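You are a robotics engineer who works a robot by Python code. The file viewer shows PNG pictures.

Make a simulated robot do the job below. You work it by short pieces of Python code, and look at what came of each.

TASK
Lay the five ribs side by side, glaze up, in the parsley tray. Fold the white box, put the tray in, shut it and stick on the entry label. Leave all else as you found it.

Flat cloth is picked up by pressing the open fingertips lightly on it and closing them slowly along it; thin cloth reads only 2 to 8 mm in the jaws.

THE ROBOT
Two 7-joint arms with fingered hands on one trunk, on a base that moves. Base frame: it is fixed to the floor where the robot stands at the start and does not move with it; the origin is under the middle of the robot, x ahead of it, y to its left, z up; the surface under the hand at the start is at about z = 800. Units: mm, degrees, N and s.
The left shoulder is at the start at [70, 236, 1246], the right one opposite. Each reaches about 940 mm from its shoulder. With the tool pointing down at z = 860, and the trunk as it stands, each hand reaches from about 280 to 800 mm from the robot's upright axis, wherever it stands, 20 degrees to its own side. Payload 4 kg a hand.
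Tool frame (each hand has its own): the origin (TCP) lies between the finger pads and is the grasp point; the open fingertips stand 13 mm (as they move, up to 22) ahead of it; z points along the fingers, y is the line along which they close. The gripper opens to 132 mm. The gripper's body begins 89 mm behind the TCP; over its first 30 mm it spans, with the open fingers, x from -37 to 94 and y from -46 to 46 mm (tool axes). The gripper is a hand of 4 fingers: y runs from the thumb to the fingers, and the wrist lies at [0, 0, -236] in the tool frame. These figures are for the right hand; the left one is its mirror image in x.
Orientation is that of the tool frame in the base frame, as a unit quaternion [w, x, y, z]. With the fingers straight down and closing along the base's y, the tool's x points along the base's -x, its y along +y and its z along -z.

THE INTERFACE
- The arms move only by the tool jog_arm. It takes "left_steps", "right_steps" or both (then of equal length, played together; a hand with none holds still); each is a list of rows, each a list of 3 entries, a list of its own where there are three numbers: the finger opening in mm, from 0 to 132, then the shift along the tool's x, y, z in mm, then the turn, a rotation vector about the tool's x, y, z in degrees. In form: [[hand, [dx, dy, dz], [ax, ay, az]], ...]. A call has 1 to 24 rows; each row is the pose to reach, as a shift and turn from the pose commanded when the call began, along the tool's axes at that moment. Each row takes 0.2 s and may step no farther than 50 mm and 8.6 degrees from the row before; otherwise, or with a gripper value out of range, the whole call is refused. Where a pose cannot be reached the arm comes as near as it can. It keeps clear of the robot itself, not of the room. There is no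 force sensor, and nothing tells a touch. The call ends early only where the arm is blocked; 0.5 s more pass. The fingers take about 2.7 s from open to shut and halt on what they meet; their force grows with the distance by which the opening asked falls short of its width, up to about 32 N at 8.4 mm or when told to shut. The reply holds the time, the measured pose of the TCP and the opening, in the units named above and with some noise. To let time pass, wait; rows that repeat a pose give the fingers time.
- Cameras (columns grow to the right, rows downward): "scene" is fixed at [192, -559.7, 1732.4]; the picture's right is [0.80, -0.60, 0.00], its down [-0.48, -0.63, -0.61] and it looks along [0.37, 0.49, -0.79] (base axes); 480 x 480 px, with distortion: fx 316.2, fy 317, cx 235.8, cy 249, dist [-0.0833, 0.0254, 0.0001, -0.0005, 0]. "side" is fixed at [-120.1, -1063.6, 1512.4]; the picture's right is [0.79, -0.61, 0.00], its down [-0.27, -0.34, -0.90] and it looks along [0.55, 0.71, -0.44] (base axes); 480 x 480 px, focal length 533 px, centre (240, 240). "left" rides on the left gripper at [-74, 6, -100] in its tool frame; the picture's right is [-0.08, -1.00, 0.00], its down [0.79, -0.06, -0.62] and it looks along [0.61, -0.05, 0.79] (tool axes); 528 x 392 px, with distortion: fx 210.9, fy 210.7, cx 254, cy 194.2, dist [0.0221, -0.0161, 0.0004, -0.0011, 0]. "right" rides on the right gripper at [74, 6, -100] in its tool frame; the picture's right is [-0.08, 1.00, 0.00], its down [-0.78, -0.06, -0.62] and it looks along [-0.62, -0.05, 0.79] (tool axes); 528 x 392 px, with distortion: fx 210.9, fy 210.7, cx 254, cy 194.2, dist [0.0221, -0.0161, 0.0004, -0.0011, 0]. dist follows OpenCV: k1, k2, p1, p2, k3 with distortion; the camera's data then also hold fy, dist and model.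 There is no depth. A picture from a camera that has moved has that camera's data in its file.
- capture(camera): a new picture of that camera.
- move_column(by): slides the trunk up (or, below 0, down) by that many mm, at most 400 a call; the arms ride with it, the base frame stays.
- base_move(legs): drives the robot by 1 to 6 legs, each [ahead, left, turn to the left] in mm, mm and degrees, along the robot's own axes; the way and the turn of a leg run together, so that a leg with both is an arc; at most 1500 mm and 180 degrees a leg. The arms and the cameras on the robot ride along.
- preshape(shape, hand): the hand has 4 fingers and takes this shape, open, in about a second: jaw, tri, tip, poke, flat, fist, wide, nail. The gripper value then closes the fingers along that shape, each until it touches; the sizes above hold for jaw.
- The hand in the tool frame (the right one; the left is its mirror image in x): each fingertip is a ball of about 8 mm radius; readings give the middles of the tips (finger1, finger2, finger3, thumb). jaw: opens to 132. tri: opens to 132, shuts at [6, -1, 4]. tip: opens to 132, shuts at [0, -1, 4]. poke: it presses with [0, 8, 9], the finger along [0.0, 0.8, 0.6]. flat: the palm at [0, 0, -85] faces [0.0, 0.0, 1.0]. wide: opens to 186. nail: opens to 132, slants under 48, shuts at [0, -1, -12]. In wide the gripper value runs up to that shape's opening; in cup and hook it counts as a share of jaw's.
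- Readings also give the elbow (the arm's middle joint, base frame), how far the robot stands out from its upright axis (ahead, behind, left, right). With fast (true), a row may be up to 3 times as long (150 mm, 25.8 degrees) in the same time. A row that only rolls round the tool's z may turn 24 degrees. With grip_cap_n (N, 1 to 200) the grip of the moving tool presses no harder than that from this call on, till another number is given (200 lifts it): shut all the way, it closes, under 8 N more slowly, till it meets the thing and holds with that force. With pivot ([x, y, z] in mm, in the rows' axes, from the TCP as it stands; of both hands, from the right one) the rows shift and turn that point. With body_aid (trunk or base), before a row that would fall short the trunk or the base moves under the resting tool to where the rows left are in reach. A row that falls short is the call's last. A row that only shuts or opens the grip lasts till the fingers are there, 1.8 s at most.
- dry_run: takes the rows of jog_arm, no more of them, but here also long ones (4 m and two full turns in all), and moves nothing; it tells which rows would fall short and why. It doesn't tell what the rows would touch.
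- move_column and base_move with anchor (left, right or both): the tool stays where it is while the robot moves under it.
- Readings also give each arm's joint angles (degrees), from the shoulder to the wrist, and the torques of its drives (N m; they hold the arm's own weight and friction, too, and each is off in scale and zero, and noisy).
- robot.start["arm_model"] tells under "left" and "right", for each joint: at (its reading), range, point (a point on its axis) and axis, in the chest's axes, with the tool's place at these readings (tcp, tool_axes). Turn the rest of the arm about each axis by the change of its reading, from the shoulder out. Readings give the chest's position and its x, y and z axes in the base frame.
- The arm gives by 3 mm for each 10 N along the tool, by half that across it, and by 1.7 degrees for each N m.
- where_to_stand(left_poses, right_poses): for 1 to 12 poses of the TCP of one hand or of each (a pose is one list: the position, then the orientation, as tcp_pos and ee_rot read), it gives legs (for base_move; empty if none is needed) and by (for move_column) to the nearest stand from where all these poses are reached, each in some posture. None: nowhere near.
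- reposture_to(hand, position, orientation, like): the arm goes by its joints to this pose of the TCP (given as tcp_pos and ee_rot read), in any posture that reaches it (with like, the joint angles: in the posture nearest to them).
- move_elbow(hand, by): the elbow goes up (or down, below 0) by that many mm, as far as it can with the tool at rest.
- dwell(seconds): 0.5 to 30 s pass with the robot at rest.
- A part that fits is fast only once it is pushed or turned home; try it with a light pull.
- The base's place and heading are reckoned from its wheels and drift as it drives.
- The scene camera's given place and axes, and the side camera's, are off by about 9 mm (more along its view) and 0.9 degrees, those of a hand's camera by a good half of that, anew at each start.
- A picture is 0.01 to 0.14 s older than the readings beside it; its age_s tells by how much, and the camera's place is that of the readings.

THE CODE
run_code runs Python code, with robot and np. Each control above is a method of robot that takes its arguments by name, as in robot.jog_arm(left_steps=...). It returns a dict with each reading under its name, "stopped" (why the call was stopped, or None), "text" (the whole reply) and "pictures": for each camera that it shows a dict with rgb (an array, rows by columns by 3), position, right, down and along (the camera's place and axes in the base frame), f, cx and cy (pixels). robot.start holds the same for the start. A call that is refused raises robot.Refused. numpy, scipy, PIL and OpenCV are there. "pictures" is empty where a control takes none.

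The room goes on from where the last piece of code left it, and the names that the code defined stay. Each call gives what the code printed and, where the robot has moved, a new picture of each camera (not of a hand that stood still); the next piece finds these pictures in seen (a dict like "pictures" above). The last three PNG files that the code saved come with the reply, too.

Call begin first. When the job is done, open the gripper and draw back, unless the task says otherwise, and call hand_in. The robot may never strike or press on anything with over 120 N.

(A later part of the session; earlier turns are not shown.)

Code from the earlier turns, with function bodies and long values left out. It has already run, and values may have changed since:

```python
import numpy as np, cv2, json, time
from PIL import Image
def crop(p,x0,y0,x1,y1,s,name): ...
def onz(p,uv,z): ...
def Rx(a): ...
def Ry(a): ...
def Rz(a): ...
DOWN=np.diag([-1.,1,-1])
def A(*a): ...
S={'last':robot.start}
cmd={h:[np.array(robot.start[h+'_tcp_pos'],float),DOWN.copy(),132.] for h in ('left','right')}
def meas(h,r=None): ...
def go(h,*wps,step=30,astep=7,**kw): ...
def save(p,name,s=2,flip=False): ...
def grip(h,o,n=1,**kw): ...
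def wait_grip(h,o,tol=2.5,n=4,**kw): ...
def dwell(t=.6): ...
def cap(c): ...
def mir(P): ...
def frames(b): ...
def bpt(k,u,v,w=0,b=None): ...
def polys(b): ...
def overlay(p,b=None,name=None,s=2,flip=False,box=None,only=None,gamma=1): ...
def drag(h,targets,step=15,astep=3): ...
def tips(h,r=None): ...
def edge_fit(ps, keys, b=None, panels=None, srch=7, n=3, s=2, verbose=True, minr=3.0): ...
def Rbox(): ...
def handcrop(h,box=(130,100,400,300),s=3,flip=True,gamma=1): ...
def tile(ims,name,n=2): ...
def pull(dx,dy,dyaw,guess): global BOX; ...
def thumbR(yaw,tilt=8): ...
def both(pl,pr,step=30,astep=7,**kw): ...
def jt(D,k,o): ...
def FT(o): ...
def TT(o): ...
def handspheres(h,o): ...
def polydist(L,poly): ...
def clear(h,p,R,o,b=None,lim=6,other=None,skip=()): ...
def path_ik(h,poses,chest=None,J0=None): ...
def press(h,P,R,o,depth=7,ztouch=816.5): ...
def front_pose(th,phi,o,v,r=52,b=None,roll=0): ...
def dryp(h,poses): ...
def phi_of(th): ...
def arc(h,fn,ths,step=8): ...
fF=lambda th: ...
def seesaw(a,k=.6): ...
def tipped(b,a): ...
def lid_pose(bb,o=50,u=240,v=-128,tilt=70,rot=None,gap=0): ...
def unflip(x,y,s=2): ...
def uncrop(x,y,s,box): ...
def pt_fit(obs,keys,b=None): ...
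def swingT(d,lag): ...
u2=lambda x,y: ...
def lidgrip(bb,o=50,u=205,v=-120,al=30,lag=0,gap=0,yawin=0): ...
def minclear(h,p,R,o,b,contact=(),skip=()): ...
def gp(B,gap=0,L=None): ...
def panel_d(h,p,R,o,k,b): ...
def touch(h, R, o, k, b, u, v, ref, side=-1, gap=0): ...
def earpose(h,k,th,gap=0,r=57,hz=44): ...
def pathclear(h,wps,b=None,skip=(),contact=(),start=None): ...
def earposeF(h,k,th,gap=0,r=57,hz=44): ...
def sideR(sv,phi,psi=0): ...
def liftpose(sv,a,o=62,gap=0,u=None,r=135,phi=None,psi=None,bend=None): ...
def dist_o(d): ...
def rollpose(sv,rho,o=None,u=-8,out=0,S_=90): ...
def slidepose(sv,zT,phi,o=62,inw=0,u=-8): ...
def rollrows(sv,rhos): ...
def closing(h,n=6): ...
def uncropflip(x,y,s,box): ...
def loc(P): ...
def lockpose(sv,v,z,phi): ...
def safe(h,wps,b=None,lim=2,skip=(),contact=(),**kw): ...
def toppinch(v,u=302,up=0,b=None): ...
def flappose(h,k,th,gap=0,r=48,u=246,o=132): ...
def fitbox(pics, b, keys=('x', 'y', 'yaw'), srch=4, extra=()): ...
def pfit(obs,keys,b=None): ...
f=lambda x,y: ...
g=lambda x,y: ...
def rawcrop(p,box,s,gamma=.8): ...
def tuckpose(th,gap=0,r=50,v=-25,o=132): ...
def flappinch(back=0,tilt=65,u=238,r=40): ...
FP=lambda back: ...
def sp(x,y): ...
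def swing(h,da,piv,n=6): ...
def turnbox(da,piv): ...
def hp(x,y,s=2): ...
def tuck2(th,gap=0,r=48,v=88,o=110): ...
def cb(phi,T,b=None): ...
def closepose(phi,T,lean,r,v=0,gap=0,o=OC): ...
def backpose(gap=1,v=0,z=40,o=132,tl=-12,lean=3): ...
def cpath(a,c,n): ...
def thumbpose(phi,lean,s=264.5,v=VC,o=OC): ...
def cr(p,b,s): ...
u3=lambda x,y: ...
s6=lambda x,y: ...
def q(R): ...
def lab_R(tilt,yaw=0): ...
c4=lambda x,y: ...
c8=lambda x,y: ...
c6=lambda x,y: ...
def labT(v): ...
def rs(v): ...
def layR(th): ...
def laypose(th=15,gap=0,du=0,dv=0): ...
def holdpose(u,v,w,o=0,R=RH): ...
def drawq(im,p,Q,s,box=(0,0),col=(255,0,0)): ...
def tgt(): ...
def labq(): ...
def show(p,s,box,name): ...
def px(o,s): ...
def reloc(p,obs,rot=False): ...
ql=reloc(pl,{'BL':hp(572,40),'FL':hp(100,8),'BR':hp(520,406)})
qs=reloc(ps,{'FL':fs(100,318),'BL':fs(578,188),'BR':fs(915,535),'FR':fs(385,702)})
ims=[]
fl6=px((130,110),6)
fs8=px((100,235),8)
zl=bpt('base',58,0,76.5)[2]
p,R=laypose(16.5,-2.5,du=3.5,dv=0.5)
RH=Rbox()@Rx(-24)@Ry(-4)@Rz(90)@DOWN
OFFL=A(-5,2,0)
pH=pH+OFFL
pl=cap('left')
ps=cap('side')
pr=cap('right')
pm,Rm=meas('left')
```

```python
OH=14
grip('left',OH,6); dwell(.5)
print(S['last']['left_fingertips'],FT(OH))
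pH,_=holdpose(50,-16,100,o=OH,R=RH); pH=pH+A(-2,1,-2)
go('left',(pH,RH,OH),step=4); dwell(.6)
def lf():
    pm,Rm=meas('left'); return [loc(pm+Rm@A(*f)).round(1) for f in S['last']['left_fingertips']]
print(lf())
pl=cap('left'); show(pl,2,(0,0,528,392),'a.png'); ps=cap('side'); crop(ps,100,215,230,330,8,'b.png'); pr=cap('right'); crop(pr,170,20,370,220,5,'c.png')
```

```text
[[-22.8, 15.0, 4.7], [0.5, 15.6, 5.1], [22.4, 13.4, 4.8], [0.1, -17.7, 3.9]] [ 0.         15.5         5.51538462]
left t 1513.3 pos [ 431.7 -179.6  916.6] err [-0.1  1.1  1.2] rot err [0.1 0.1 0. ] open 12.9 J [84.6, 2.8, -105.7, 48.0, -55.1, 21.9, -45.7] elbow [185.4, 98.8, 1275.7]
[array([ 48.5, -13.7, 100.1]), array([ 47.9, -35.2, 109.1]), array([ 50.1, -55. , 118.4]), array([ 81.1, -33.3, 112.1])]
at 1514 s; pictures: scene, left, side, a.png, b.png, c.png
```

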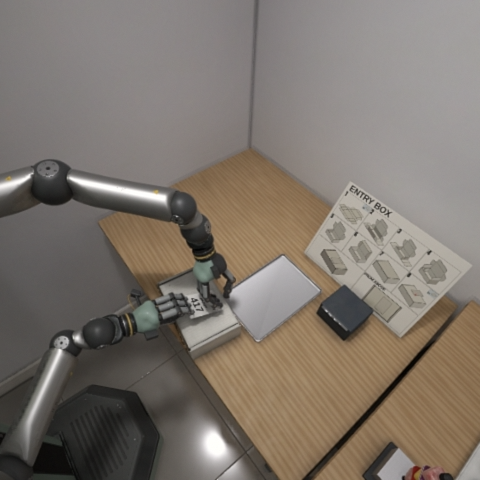

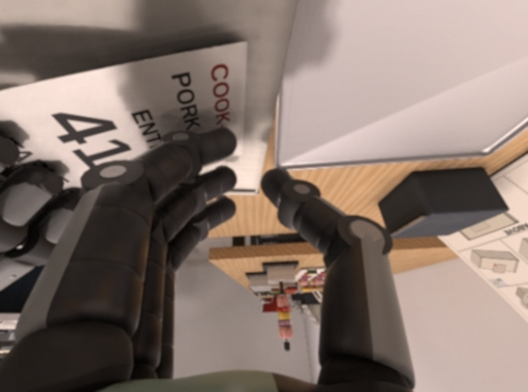

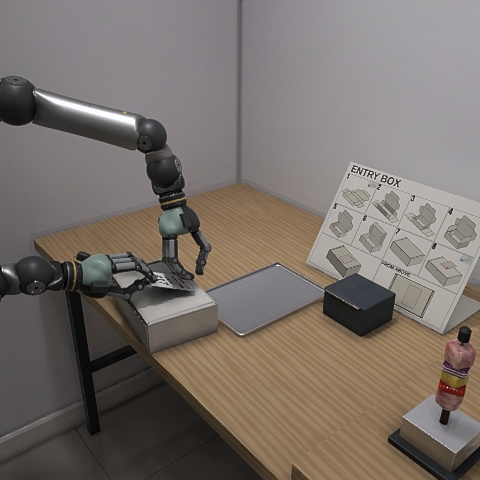

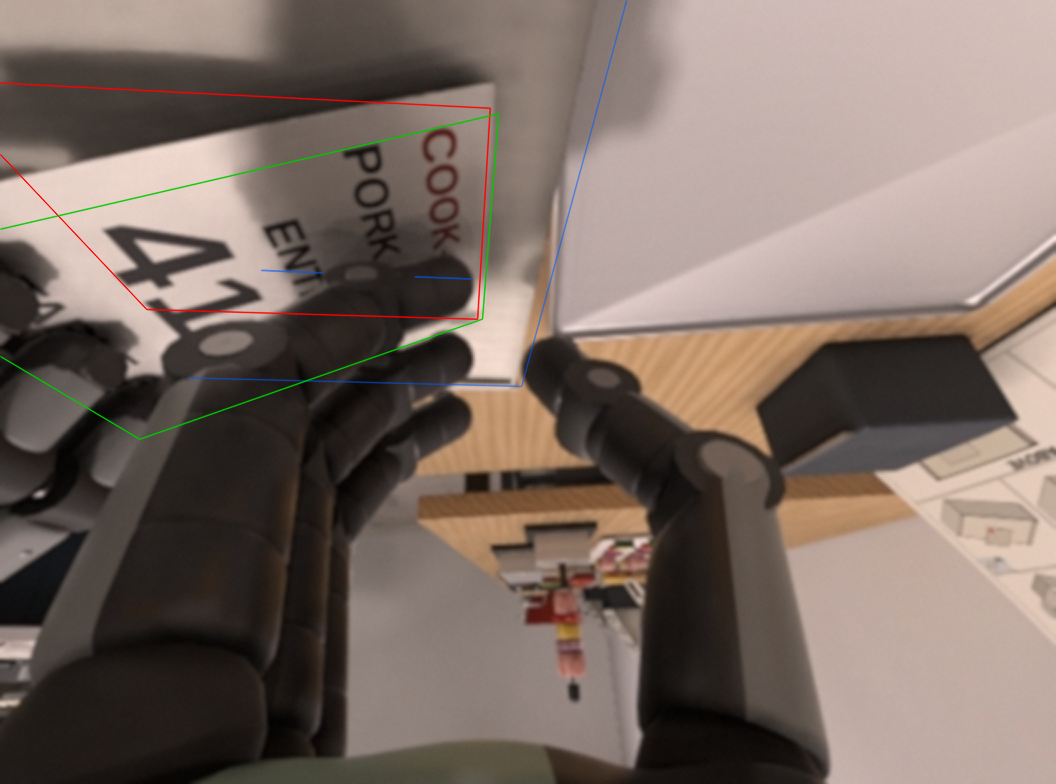

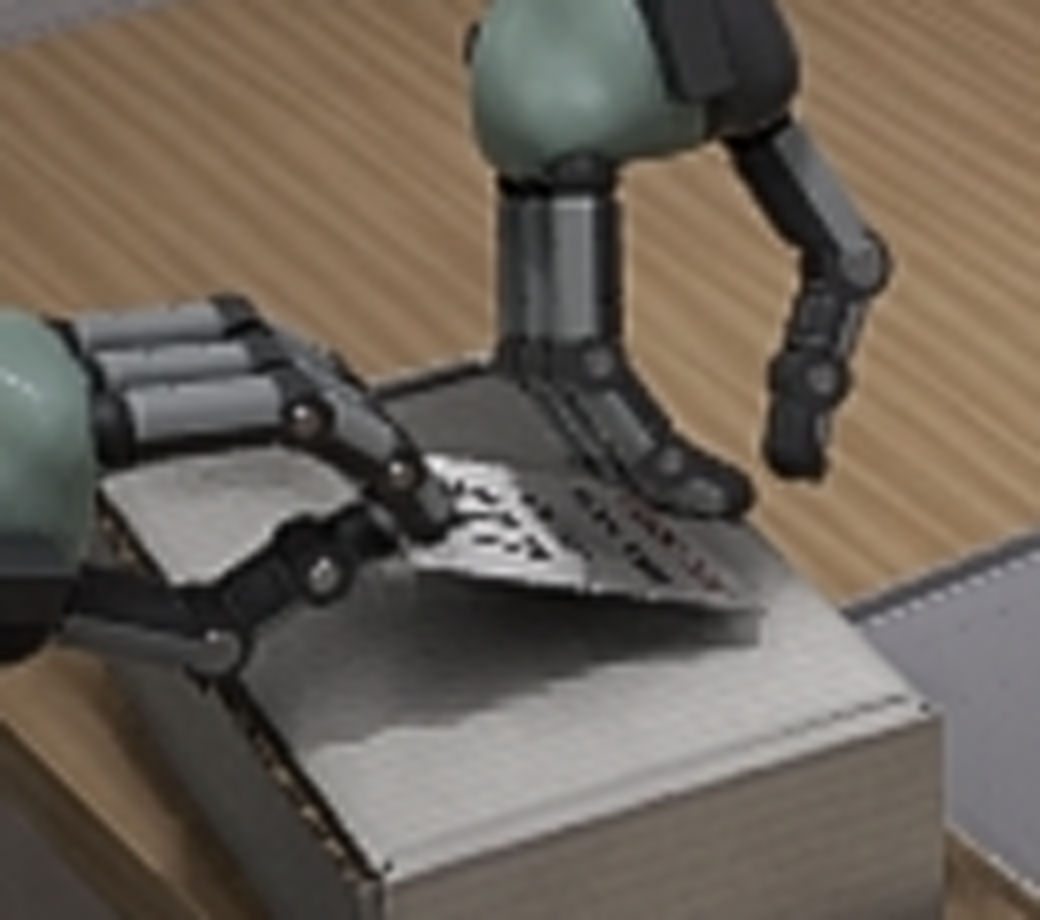

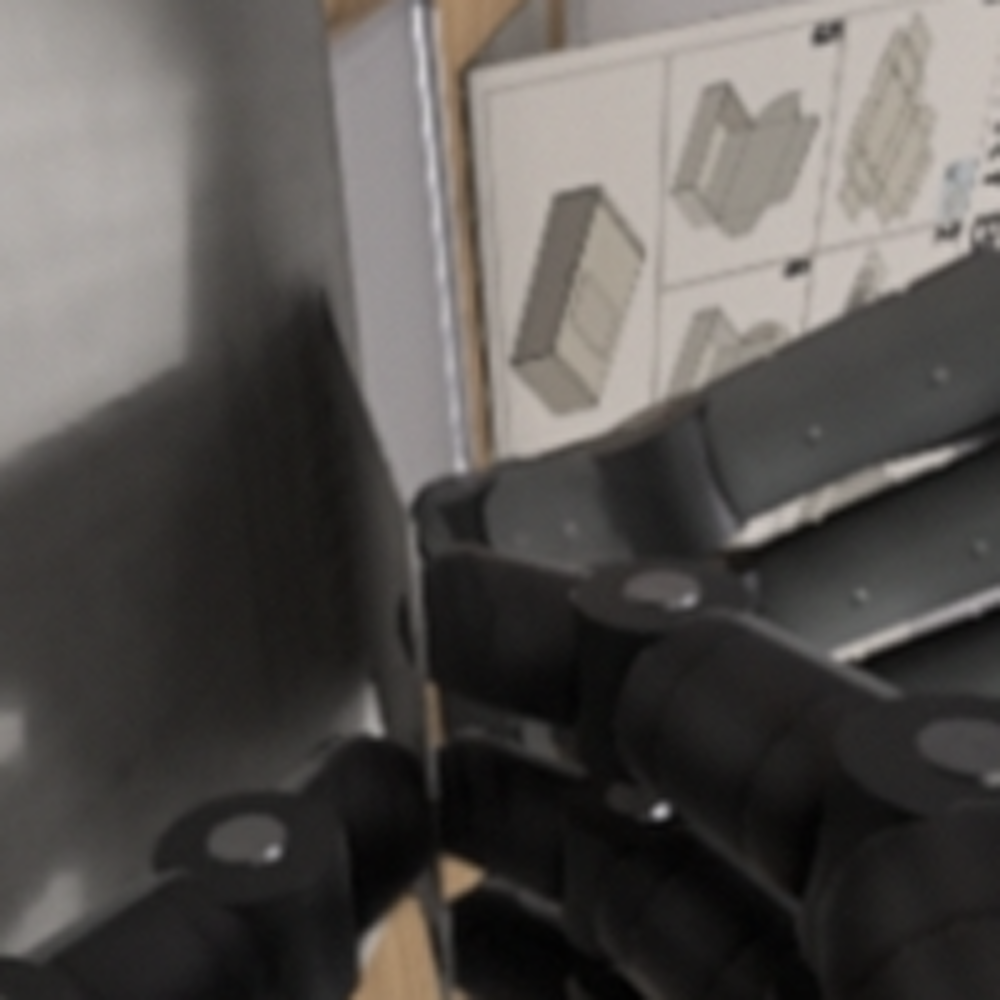

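```python
pH=cmd['left'][0]+Rbox()@A(2.5,-2,0); ims=[]
for dz in (5,9,11.5,14):
    go('left',(pH-A(0,0,dz),RH,OH),step=2.5,quiet=True); dwell(.6)
    pl=cap('left'); ims.append(cr(pl,(170,30,270,190),4)); r=S['last']
    print(dz,lf()[0],(meas('left')[0]-cmd['left'][0]).round(1),r['left_joint torques'],r['left_fingertips'][0])
Image.fromarray(np.hstack(ims)).save('a.png')
pr=cap('right'); crop(pr,170,20,370,220,5,'c.png')
```

```text
5 [ 51.6 -15.5  94.8] [1.1 1.5 0.8] [26.19, 0.2, 6.77, -1.16, 0.56, 0.19, -0.08] [-22.8, 15.0, 4.7]
9 [ 52.7 -16.4  91. ] [2.  0.4 1. ] [26.09, 0.2, 6.47, -1.47, 0.57, 0.18, -0.1] [-22.8, 15.0, 4.7]
11.5 [ 50.4 -16.2  88.3] [-0.2  0.9  0.8] [25.61, -0.58, 6.35, -1.11, 0.51, 0.18, -0.1] [-22.8, 15.0, 4.7]
14 [ 52.3 -16.   87.7] [0.4 0.7 2.3] [24.13, -0.83, 5.59, -1.02, 0.21, 0.12, -0.12] [-22.9, 13.7, 4.3]
at 1519 s; pictures: scene, left, side, a.png, c.png
```

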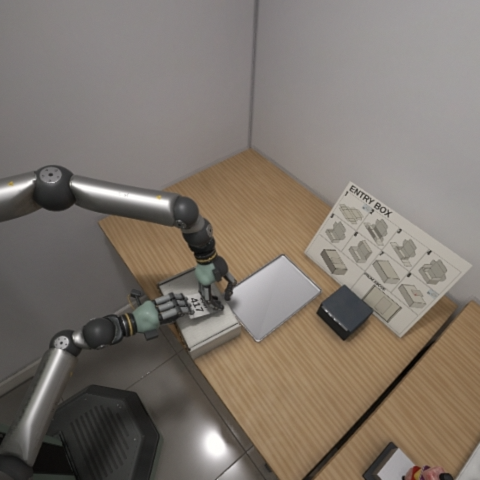

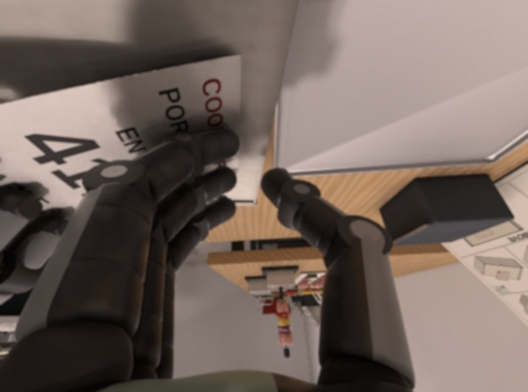

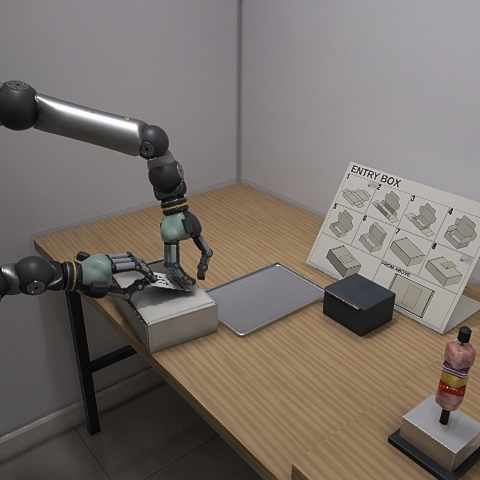

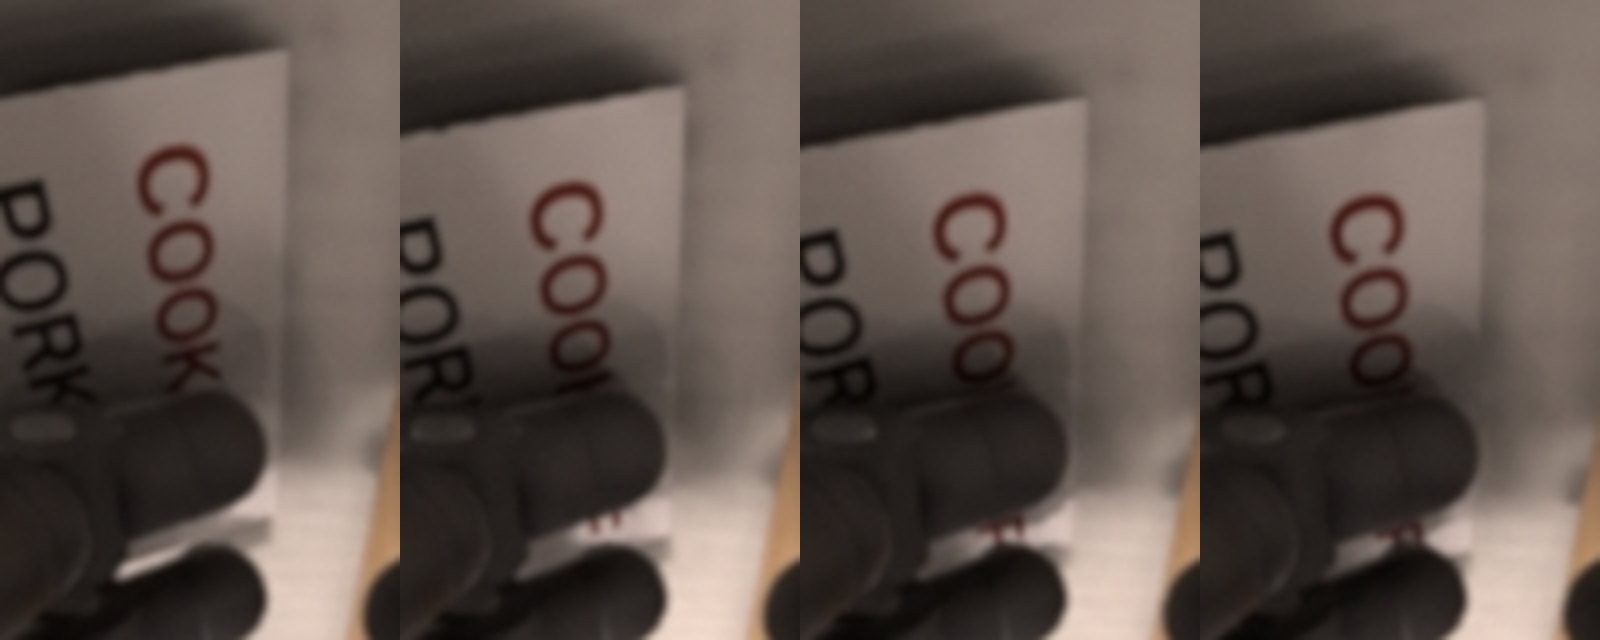

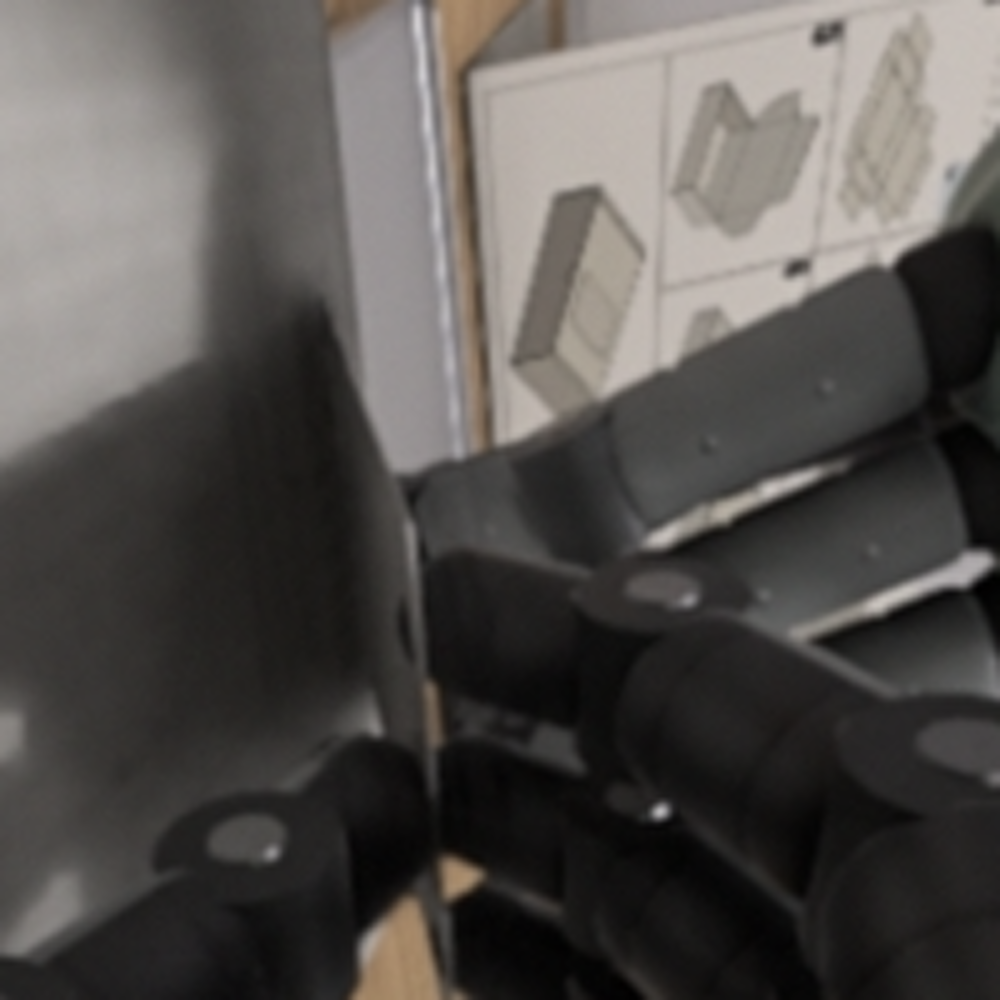

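```python
p,R,o=cmd['right']; bu=Rbox()[:,0]
go('right',(p+A(0,0,2),R,0),quiet=True)
grip('right',9,4); dwell(.5); print(S['last']['right_fingertips'])
pr=cap('right'); im1=cr(pr,(170,55,300,255),4)
go('right',(p+A(0,0,2)-bu*12,R,9),step=2,quiet=True); dwell(.5)
pr=cap('right'); im2=cr(pr,(170,55,300,255),4)
go('right',(p+A(0,0,1)-bu*32,R,9),step=2); dwell(.7)
pr=cap('right'); im3=cr(pr,(170,55,300,255),4)
Image.fromarray(np.hstack([im1,im2,im3])).save('a.png')
pl=cap('left'); show(pl,2,(0,0,528,392),'b.png'); ps=cap('side'); crop(ps,100,215,230,330,8,'c.png')
```

```text
[[22.7, 10.6, 5.1], [0.6, 10.8, 5.7], [-23.1, 10.5, 5.2], [-0.2, -13.6, 3.4]]
right t 1526.8 pos [ 301.4 -145.6  922.6] err [-0.3  0.4  1.2] rot err [ 0.2  0.4 -0.1] open 8.9 J [-11.0, -6.7, -46.4, 103.4, 56.7, -12.4, -16.2] elbow [-198.8, -299.9, 980.4]
at 1528 s; pictures: scene, right, side, a.png, b.png, c.png
```

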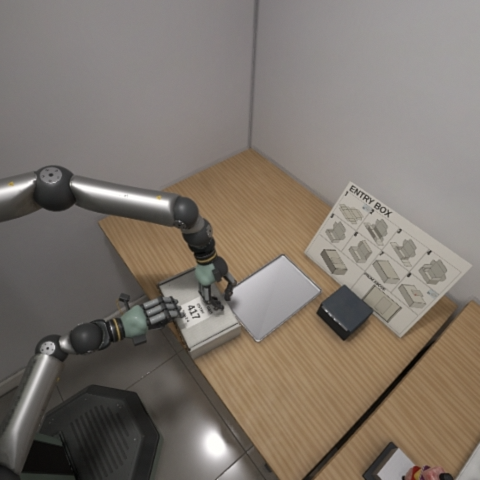

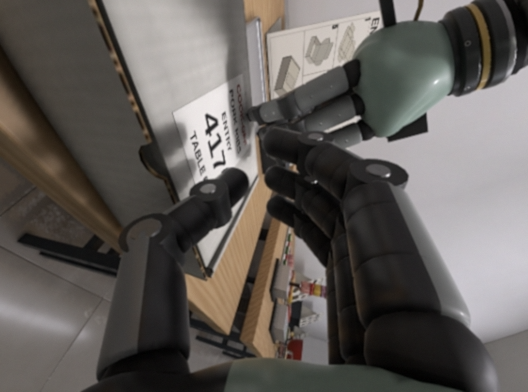

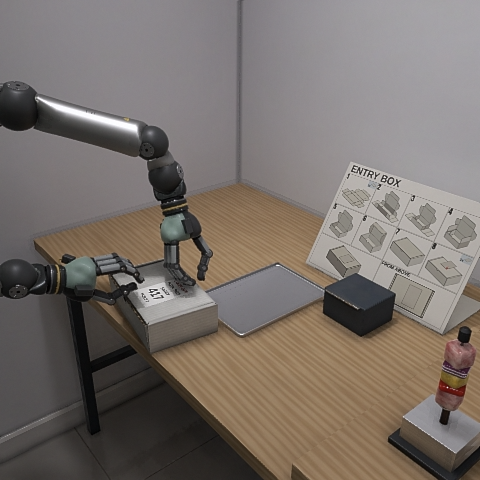

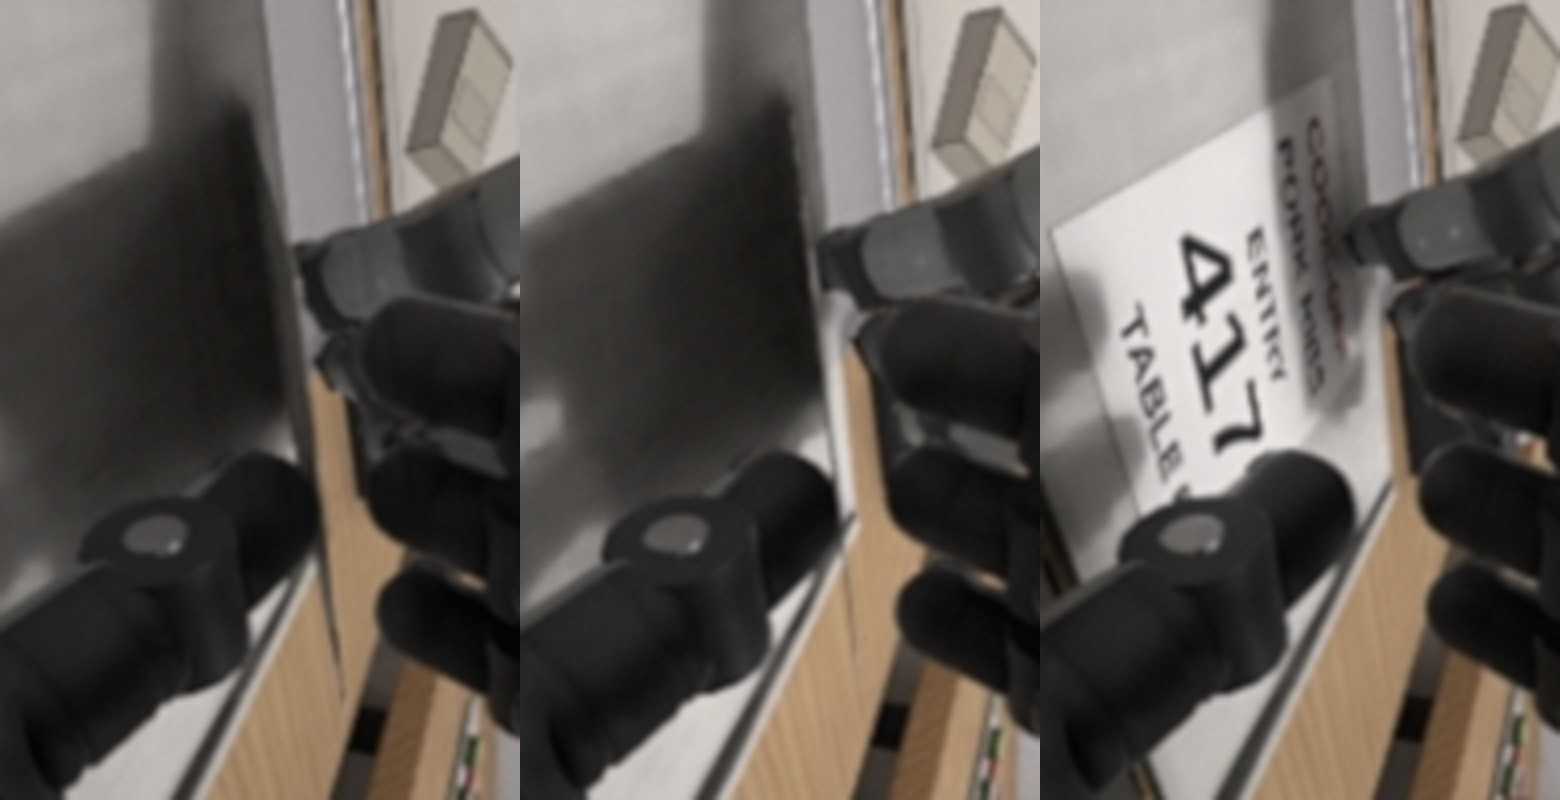

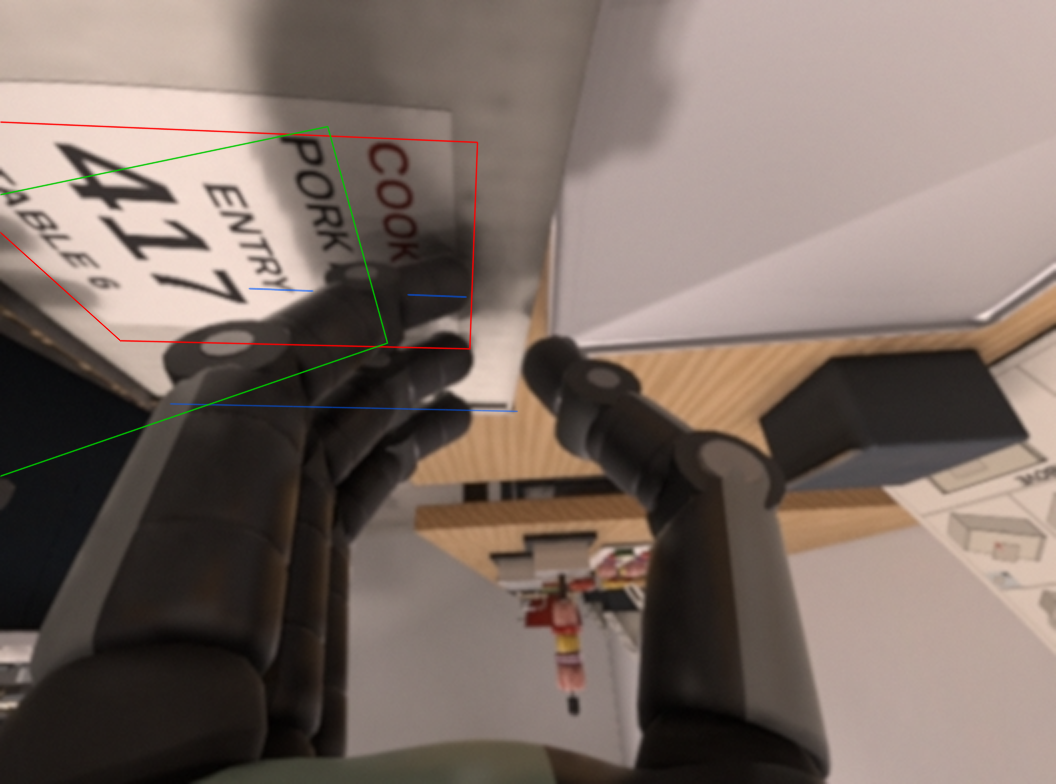

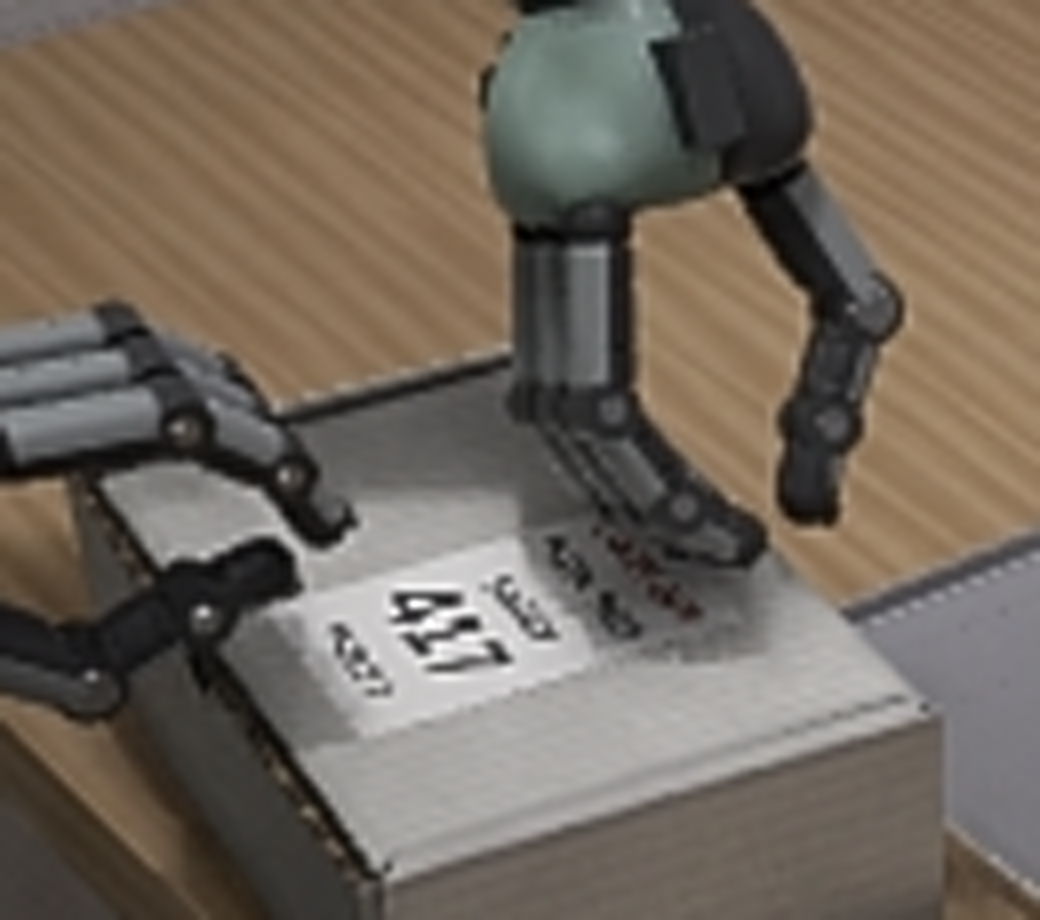

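```python
p,R,o=cmd['right']
go('right',(p-bu*30+A(0,0,25),R,9),(A(300,-330,1000),lab_R(15,0),30),step=20)
p,R,o=cmd['left']
go('left',(p+A(0,0,25),R,o),step=10,quiet=True)
RV=Rbox()@Rx(5)@Rz(90)@DOWN
dryp('left',[(bpt('base',3,10,150),RV)])
go('left',(bpt('base',3,10,150),RV,132),step=15); wait_grip('left') if False else dwell(2.5)
pl=cap('left'); save(pl,'a.png',3); pc=cap('scene'); crop(pc,145,250,255,365,9,'b.png')
```

```text
right t 1531.0 pos [ 301.  -330.9  999.8] err [ 1.  -0.9 -0.2] rot err [0.1 0.1 0.1] open 28.1 J [-16.4, 28.9, -30.6, 131.6, 38.8, -33.4, 4.4] elbow [-220.4, -517.5, 1009.4]
every row is in reach
left t 1534.0 pos [ 380.2 -131.2  952. ] err [ 1.7 -2.   0. ] rot err [-0.1 -0.1  0.3] open 112.5 J [97.2, -6.4, -118.5, 57.8, -72.5, 18.5, -32.9] elbow [180.2, 46.6, 1347.6]
at 1537 s; pictures: scene, right, left, side, a.png, b.png
```

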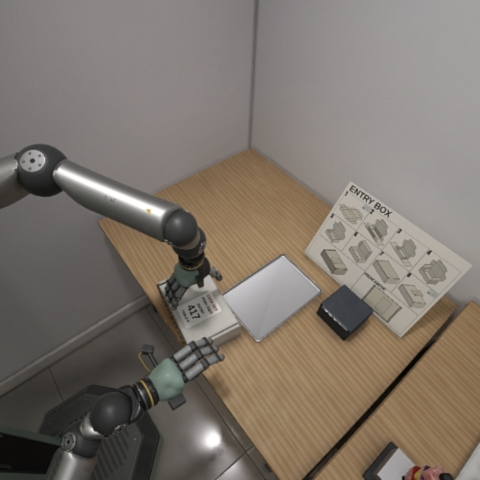

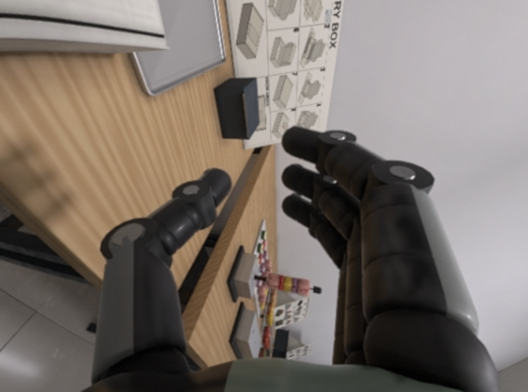

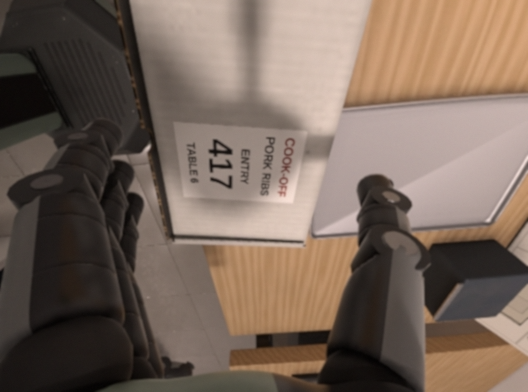

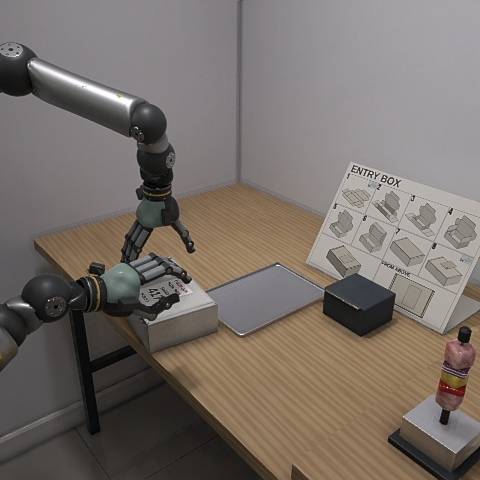

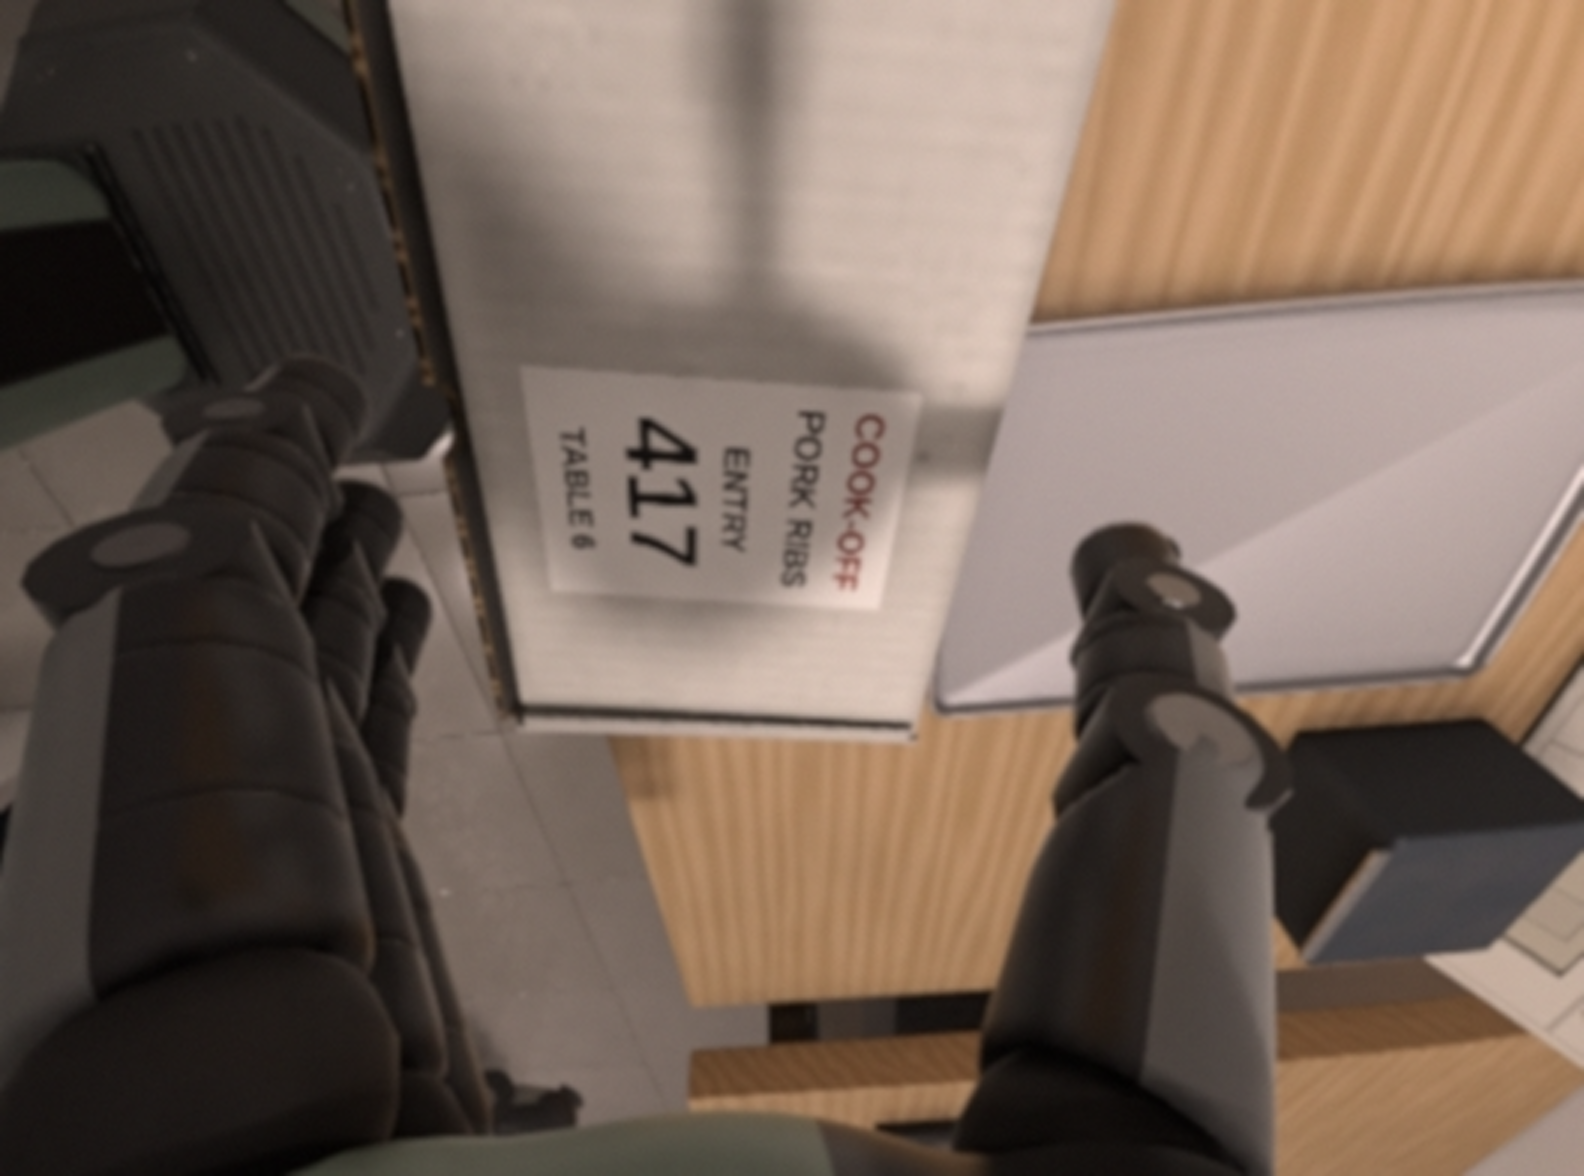

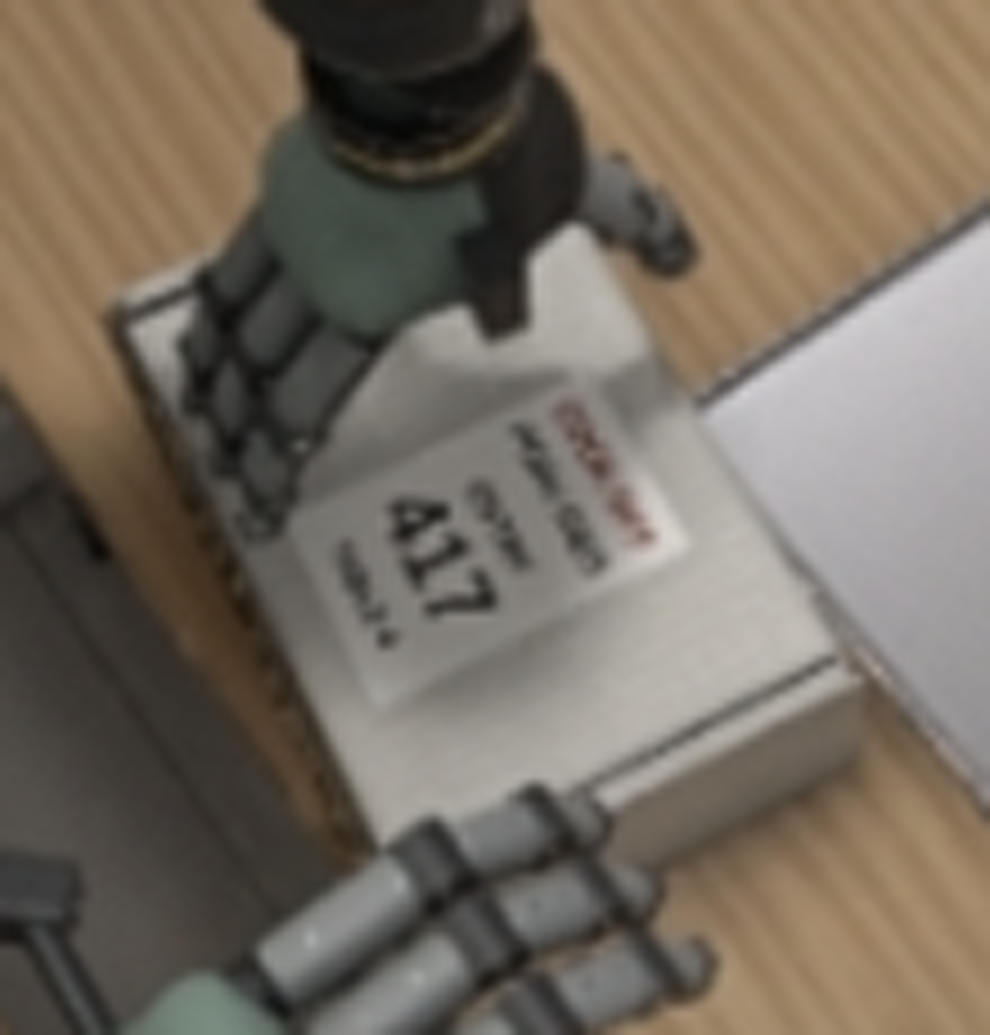

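```python
h3=lambda x,y:hp(x,y,3)
def labmeas(p,lab,front,back,right):
    z=877.
    f=lambda L:np.array([loc(x) for x in onz(p,np.array(L),z)])[:,:2]
    L,F,B,Rr=f(lab),f(front),f(back),f(right)
    print('label',L.round(1).tolist(),'front',F.round(1).tolist(),'back',B.round(1).tolist(),'right',Rr.round(1).tolist())
    print('size',np.linalg.norm(L[0]-L[3]).round(1),np.linalg.norm(L[0]-L[1]).round(1),'yaw',np.degrees(np.arctan2(*(L[0]-L[3])[::-1])).round(1),'lid yaw',np.degrees(np.arctan2(*(Rr[0]-Rr[1])[::-1])).round(1))
labmeas(pl,[h3(921,395),h3(877,608),h3(553,590),h3(521,366)],[h3(456,372),h3(499,590)],[h3(1009,400),h3(948,611)],[h3(915,722),h3(522,707)])
```

```text
label [[53.5, 24.0], [54.2, -50.7], [-57.1, -50.3], [-58.0, 23.7]] front [[-75.8, 20.8], [-75.0, -51.4]] back [[79.0, 24.4], [79.4, -50.3]] right [[79.2, -105.0], [-74.2, -105.6]]
size 111.5 74.7 yaw 0.2 lid yaw 0.2
at 1537 s; pictures: none, as the robot has not moved
```

```python
RP=Rbox()@Rz(90)@DOWN; OP=40
def ppose(u,v,w): return bpt('base',u,v,w)+A(-3,2,0)
dryp('left',[(ppose(-2,-18,105),RP),(ppose(-2,-18,80),RP),(ppose(40,-18,80),RP),(ppose(-40,-18,80),RP)])
go('left',(ppose(-2,-18,110),RP,OP),step=15); grip('left',OP,8)
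def rep(tag):
    r=S['last']; print(tag,'tcp',loc(meas('left')[0]).round(1),'err',(meas('left')[0]-cmd['left'][0]).round(1),'tq',r['left_joint torques'],'tips w',[x[2] for x in lf()])
for w in (95,91,89,87.5,86):
    go('left',(ppose(-2,-18,w),RP,OP),step=3,quiet=True); dwell(.5); rep(w)
pl=cap('left'); save(pl,'a.png',2)
```

```text
every row is in reach
left t 1538.5 pos [ 367.8 -154.7  912.4] err [ 1.2 -0.5  0.4] rot err [ 0.2 -0.1  0.1] open 45.8 J [92.6, -5.8, -117.2, 58.1, -67.6, 16.1, -31.8] elbow [185.0, 49.1, 1323.9]
95 tcp [ -3.8 -17.4  94.5] err [ 1.3 -1.2 -0.5] tq [24.71, 1.25, 6.42, -2.32, -0.14, -0.11, -0.09] tips w [np.float64(88.6), np.float64(89.2), np.float64(89.2), np.float64(91.0)]
91 tcp [ -5.9 -15.5  92.2] err [-0.5  1.   1.2] tq [24.17, 0.71, 6.09, -2.7, -0.17, -0.07, -0.1] tips w [np.float64(86.3), np.float64(86.9), np.float64(86.9), np.float64(88.7)]
89 tcp [ -4.5 -15.8  88.2] err [ 0.9  0.5 -0.8] tq [24.4, 0.55, 6.3, -2.48, -0.19, -0.08, -0.11] tips w [np.float64(82.3), np.float64(82.9), np.float64(82.9), np.float64(84.7)]
87.5 tcp [ -5.8 -16.4  87.2] err [-0.5  0.1 -0.3] tq [24.37, 0.6, 6.33, -2.33, -0.19, -0.07, -0.12] tips w [np.float64(81.3), np.float64(81.9), np.float64(81.9), np.float64(83.7)]
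86 tcp [ -4.6 -16.2  87.5] err [0.7 0.1 1.5] tq [23.73, 0.71, 6.05, -2.28, -0.09, -0.1, -0.14] tips w [np.float64(81.6), np.float64(82.1), np.float64(82.1), np.float64(84.1)]
at 1546 s; pictures: scene, left, side, a.png
```

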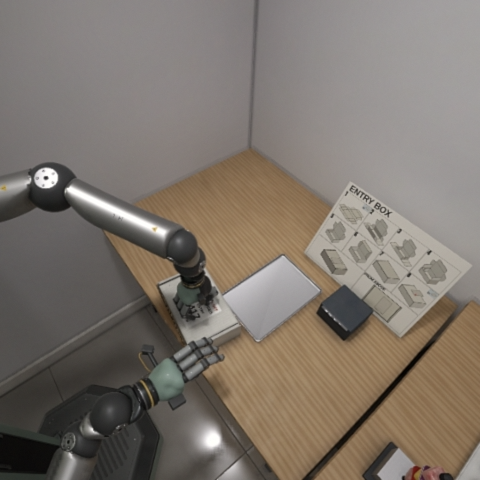

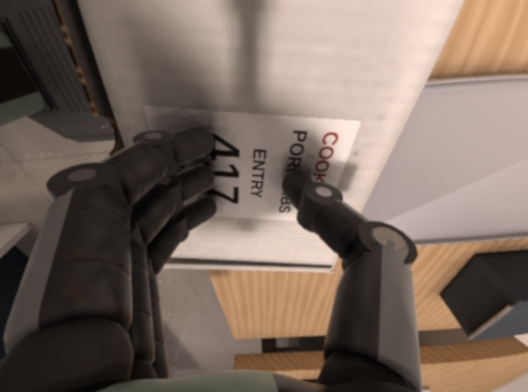

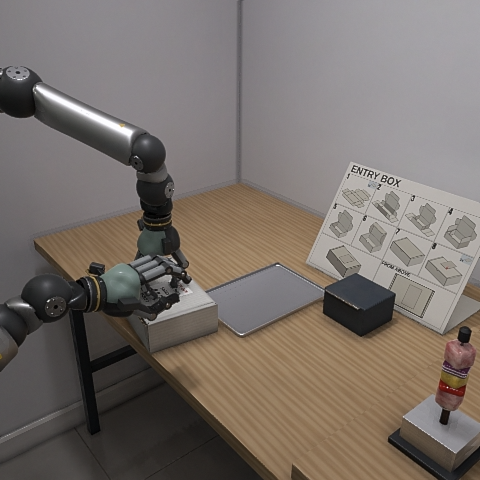

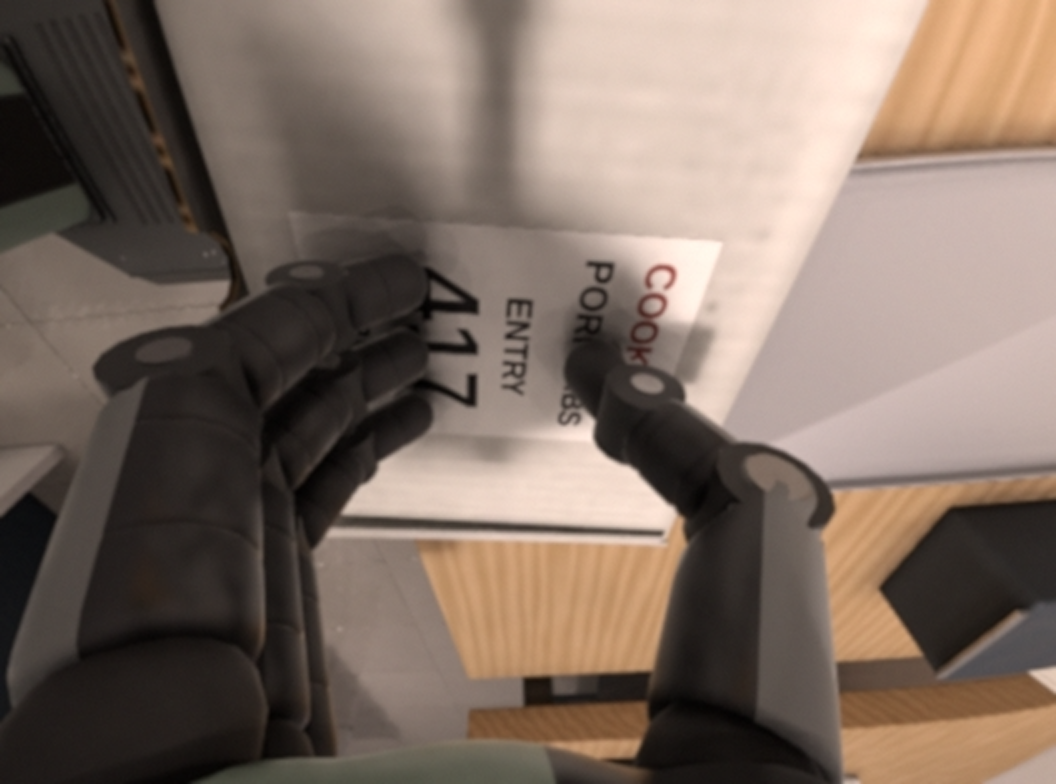

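```python
go('left',(ppose(-2,-18,85.3),RP,OP),quiet=True); dwell(.5); rep('a'); pa=cap('left')
go('left',(ppose(2.3,-19,85.3),RP,OP),step=1.2,quiet=True); dwell(.7); rep('b'); pb_=cap('left')
Image.fromarray(np.vstack([cr(pa,(80,85,440,200),4),cr(pb_,(80,85,440,200),4)])).save('a.png')
```

```text
a tcp [ -5.  -16.2  87.4] err [0.3 0.2 2.1] tq [21.56, 0.76, 5.43, -1.79, -0.03, -0.05, -0.09] tips w [np.float64(81.3), np.float64(81.9), np.float64(82.0), np.float64(83.5)]
b tcp [ -0.6 -16.2  86.5] err [0.5 1.1 1.2] tq [23.03, 0.8, 5.56, -2.63, 0.02, -0.23, -0.1] tips w [np.float64(80.5), np.float64(81.1), np.float64(81.2), np.float64(83.7)]
at 1549 s; pictures: scene, left, side, a.png
```

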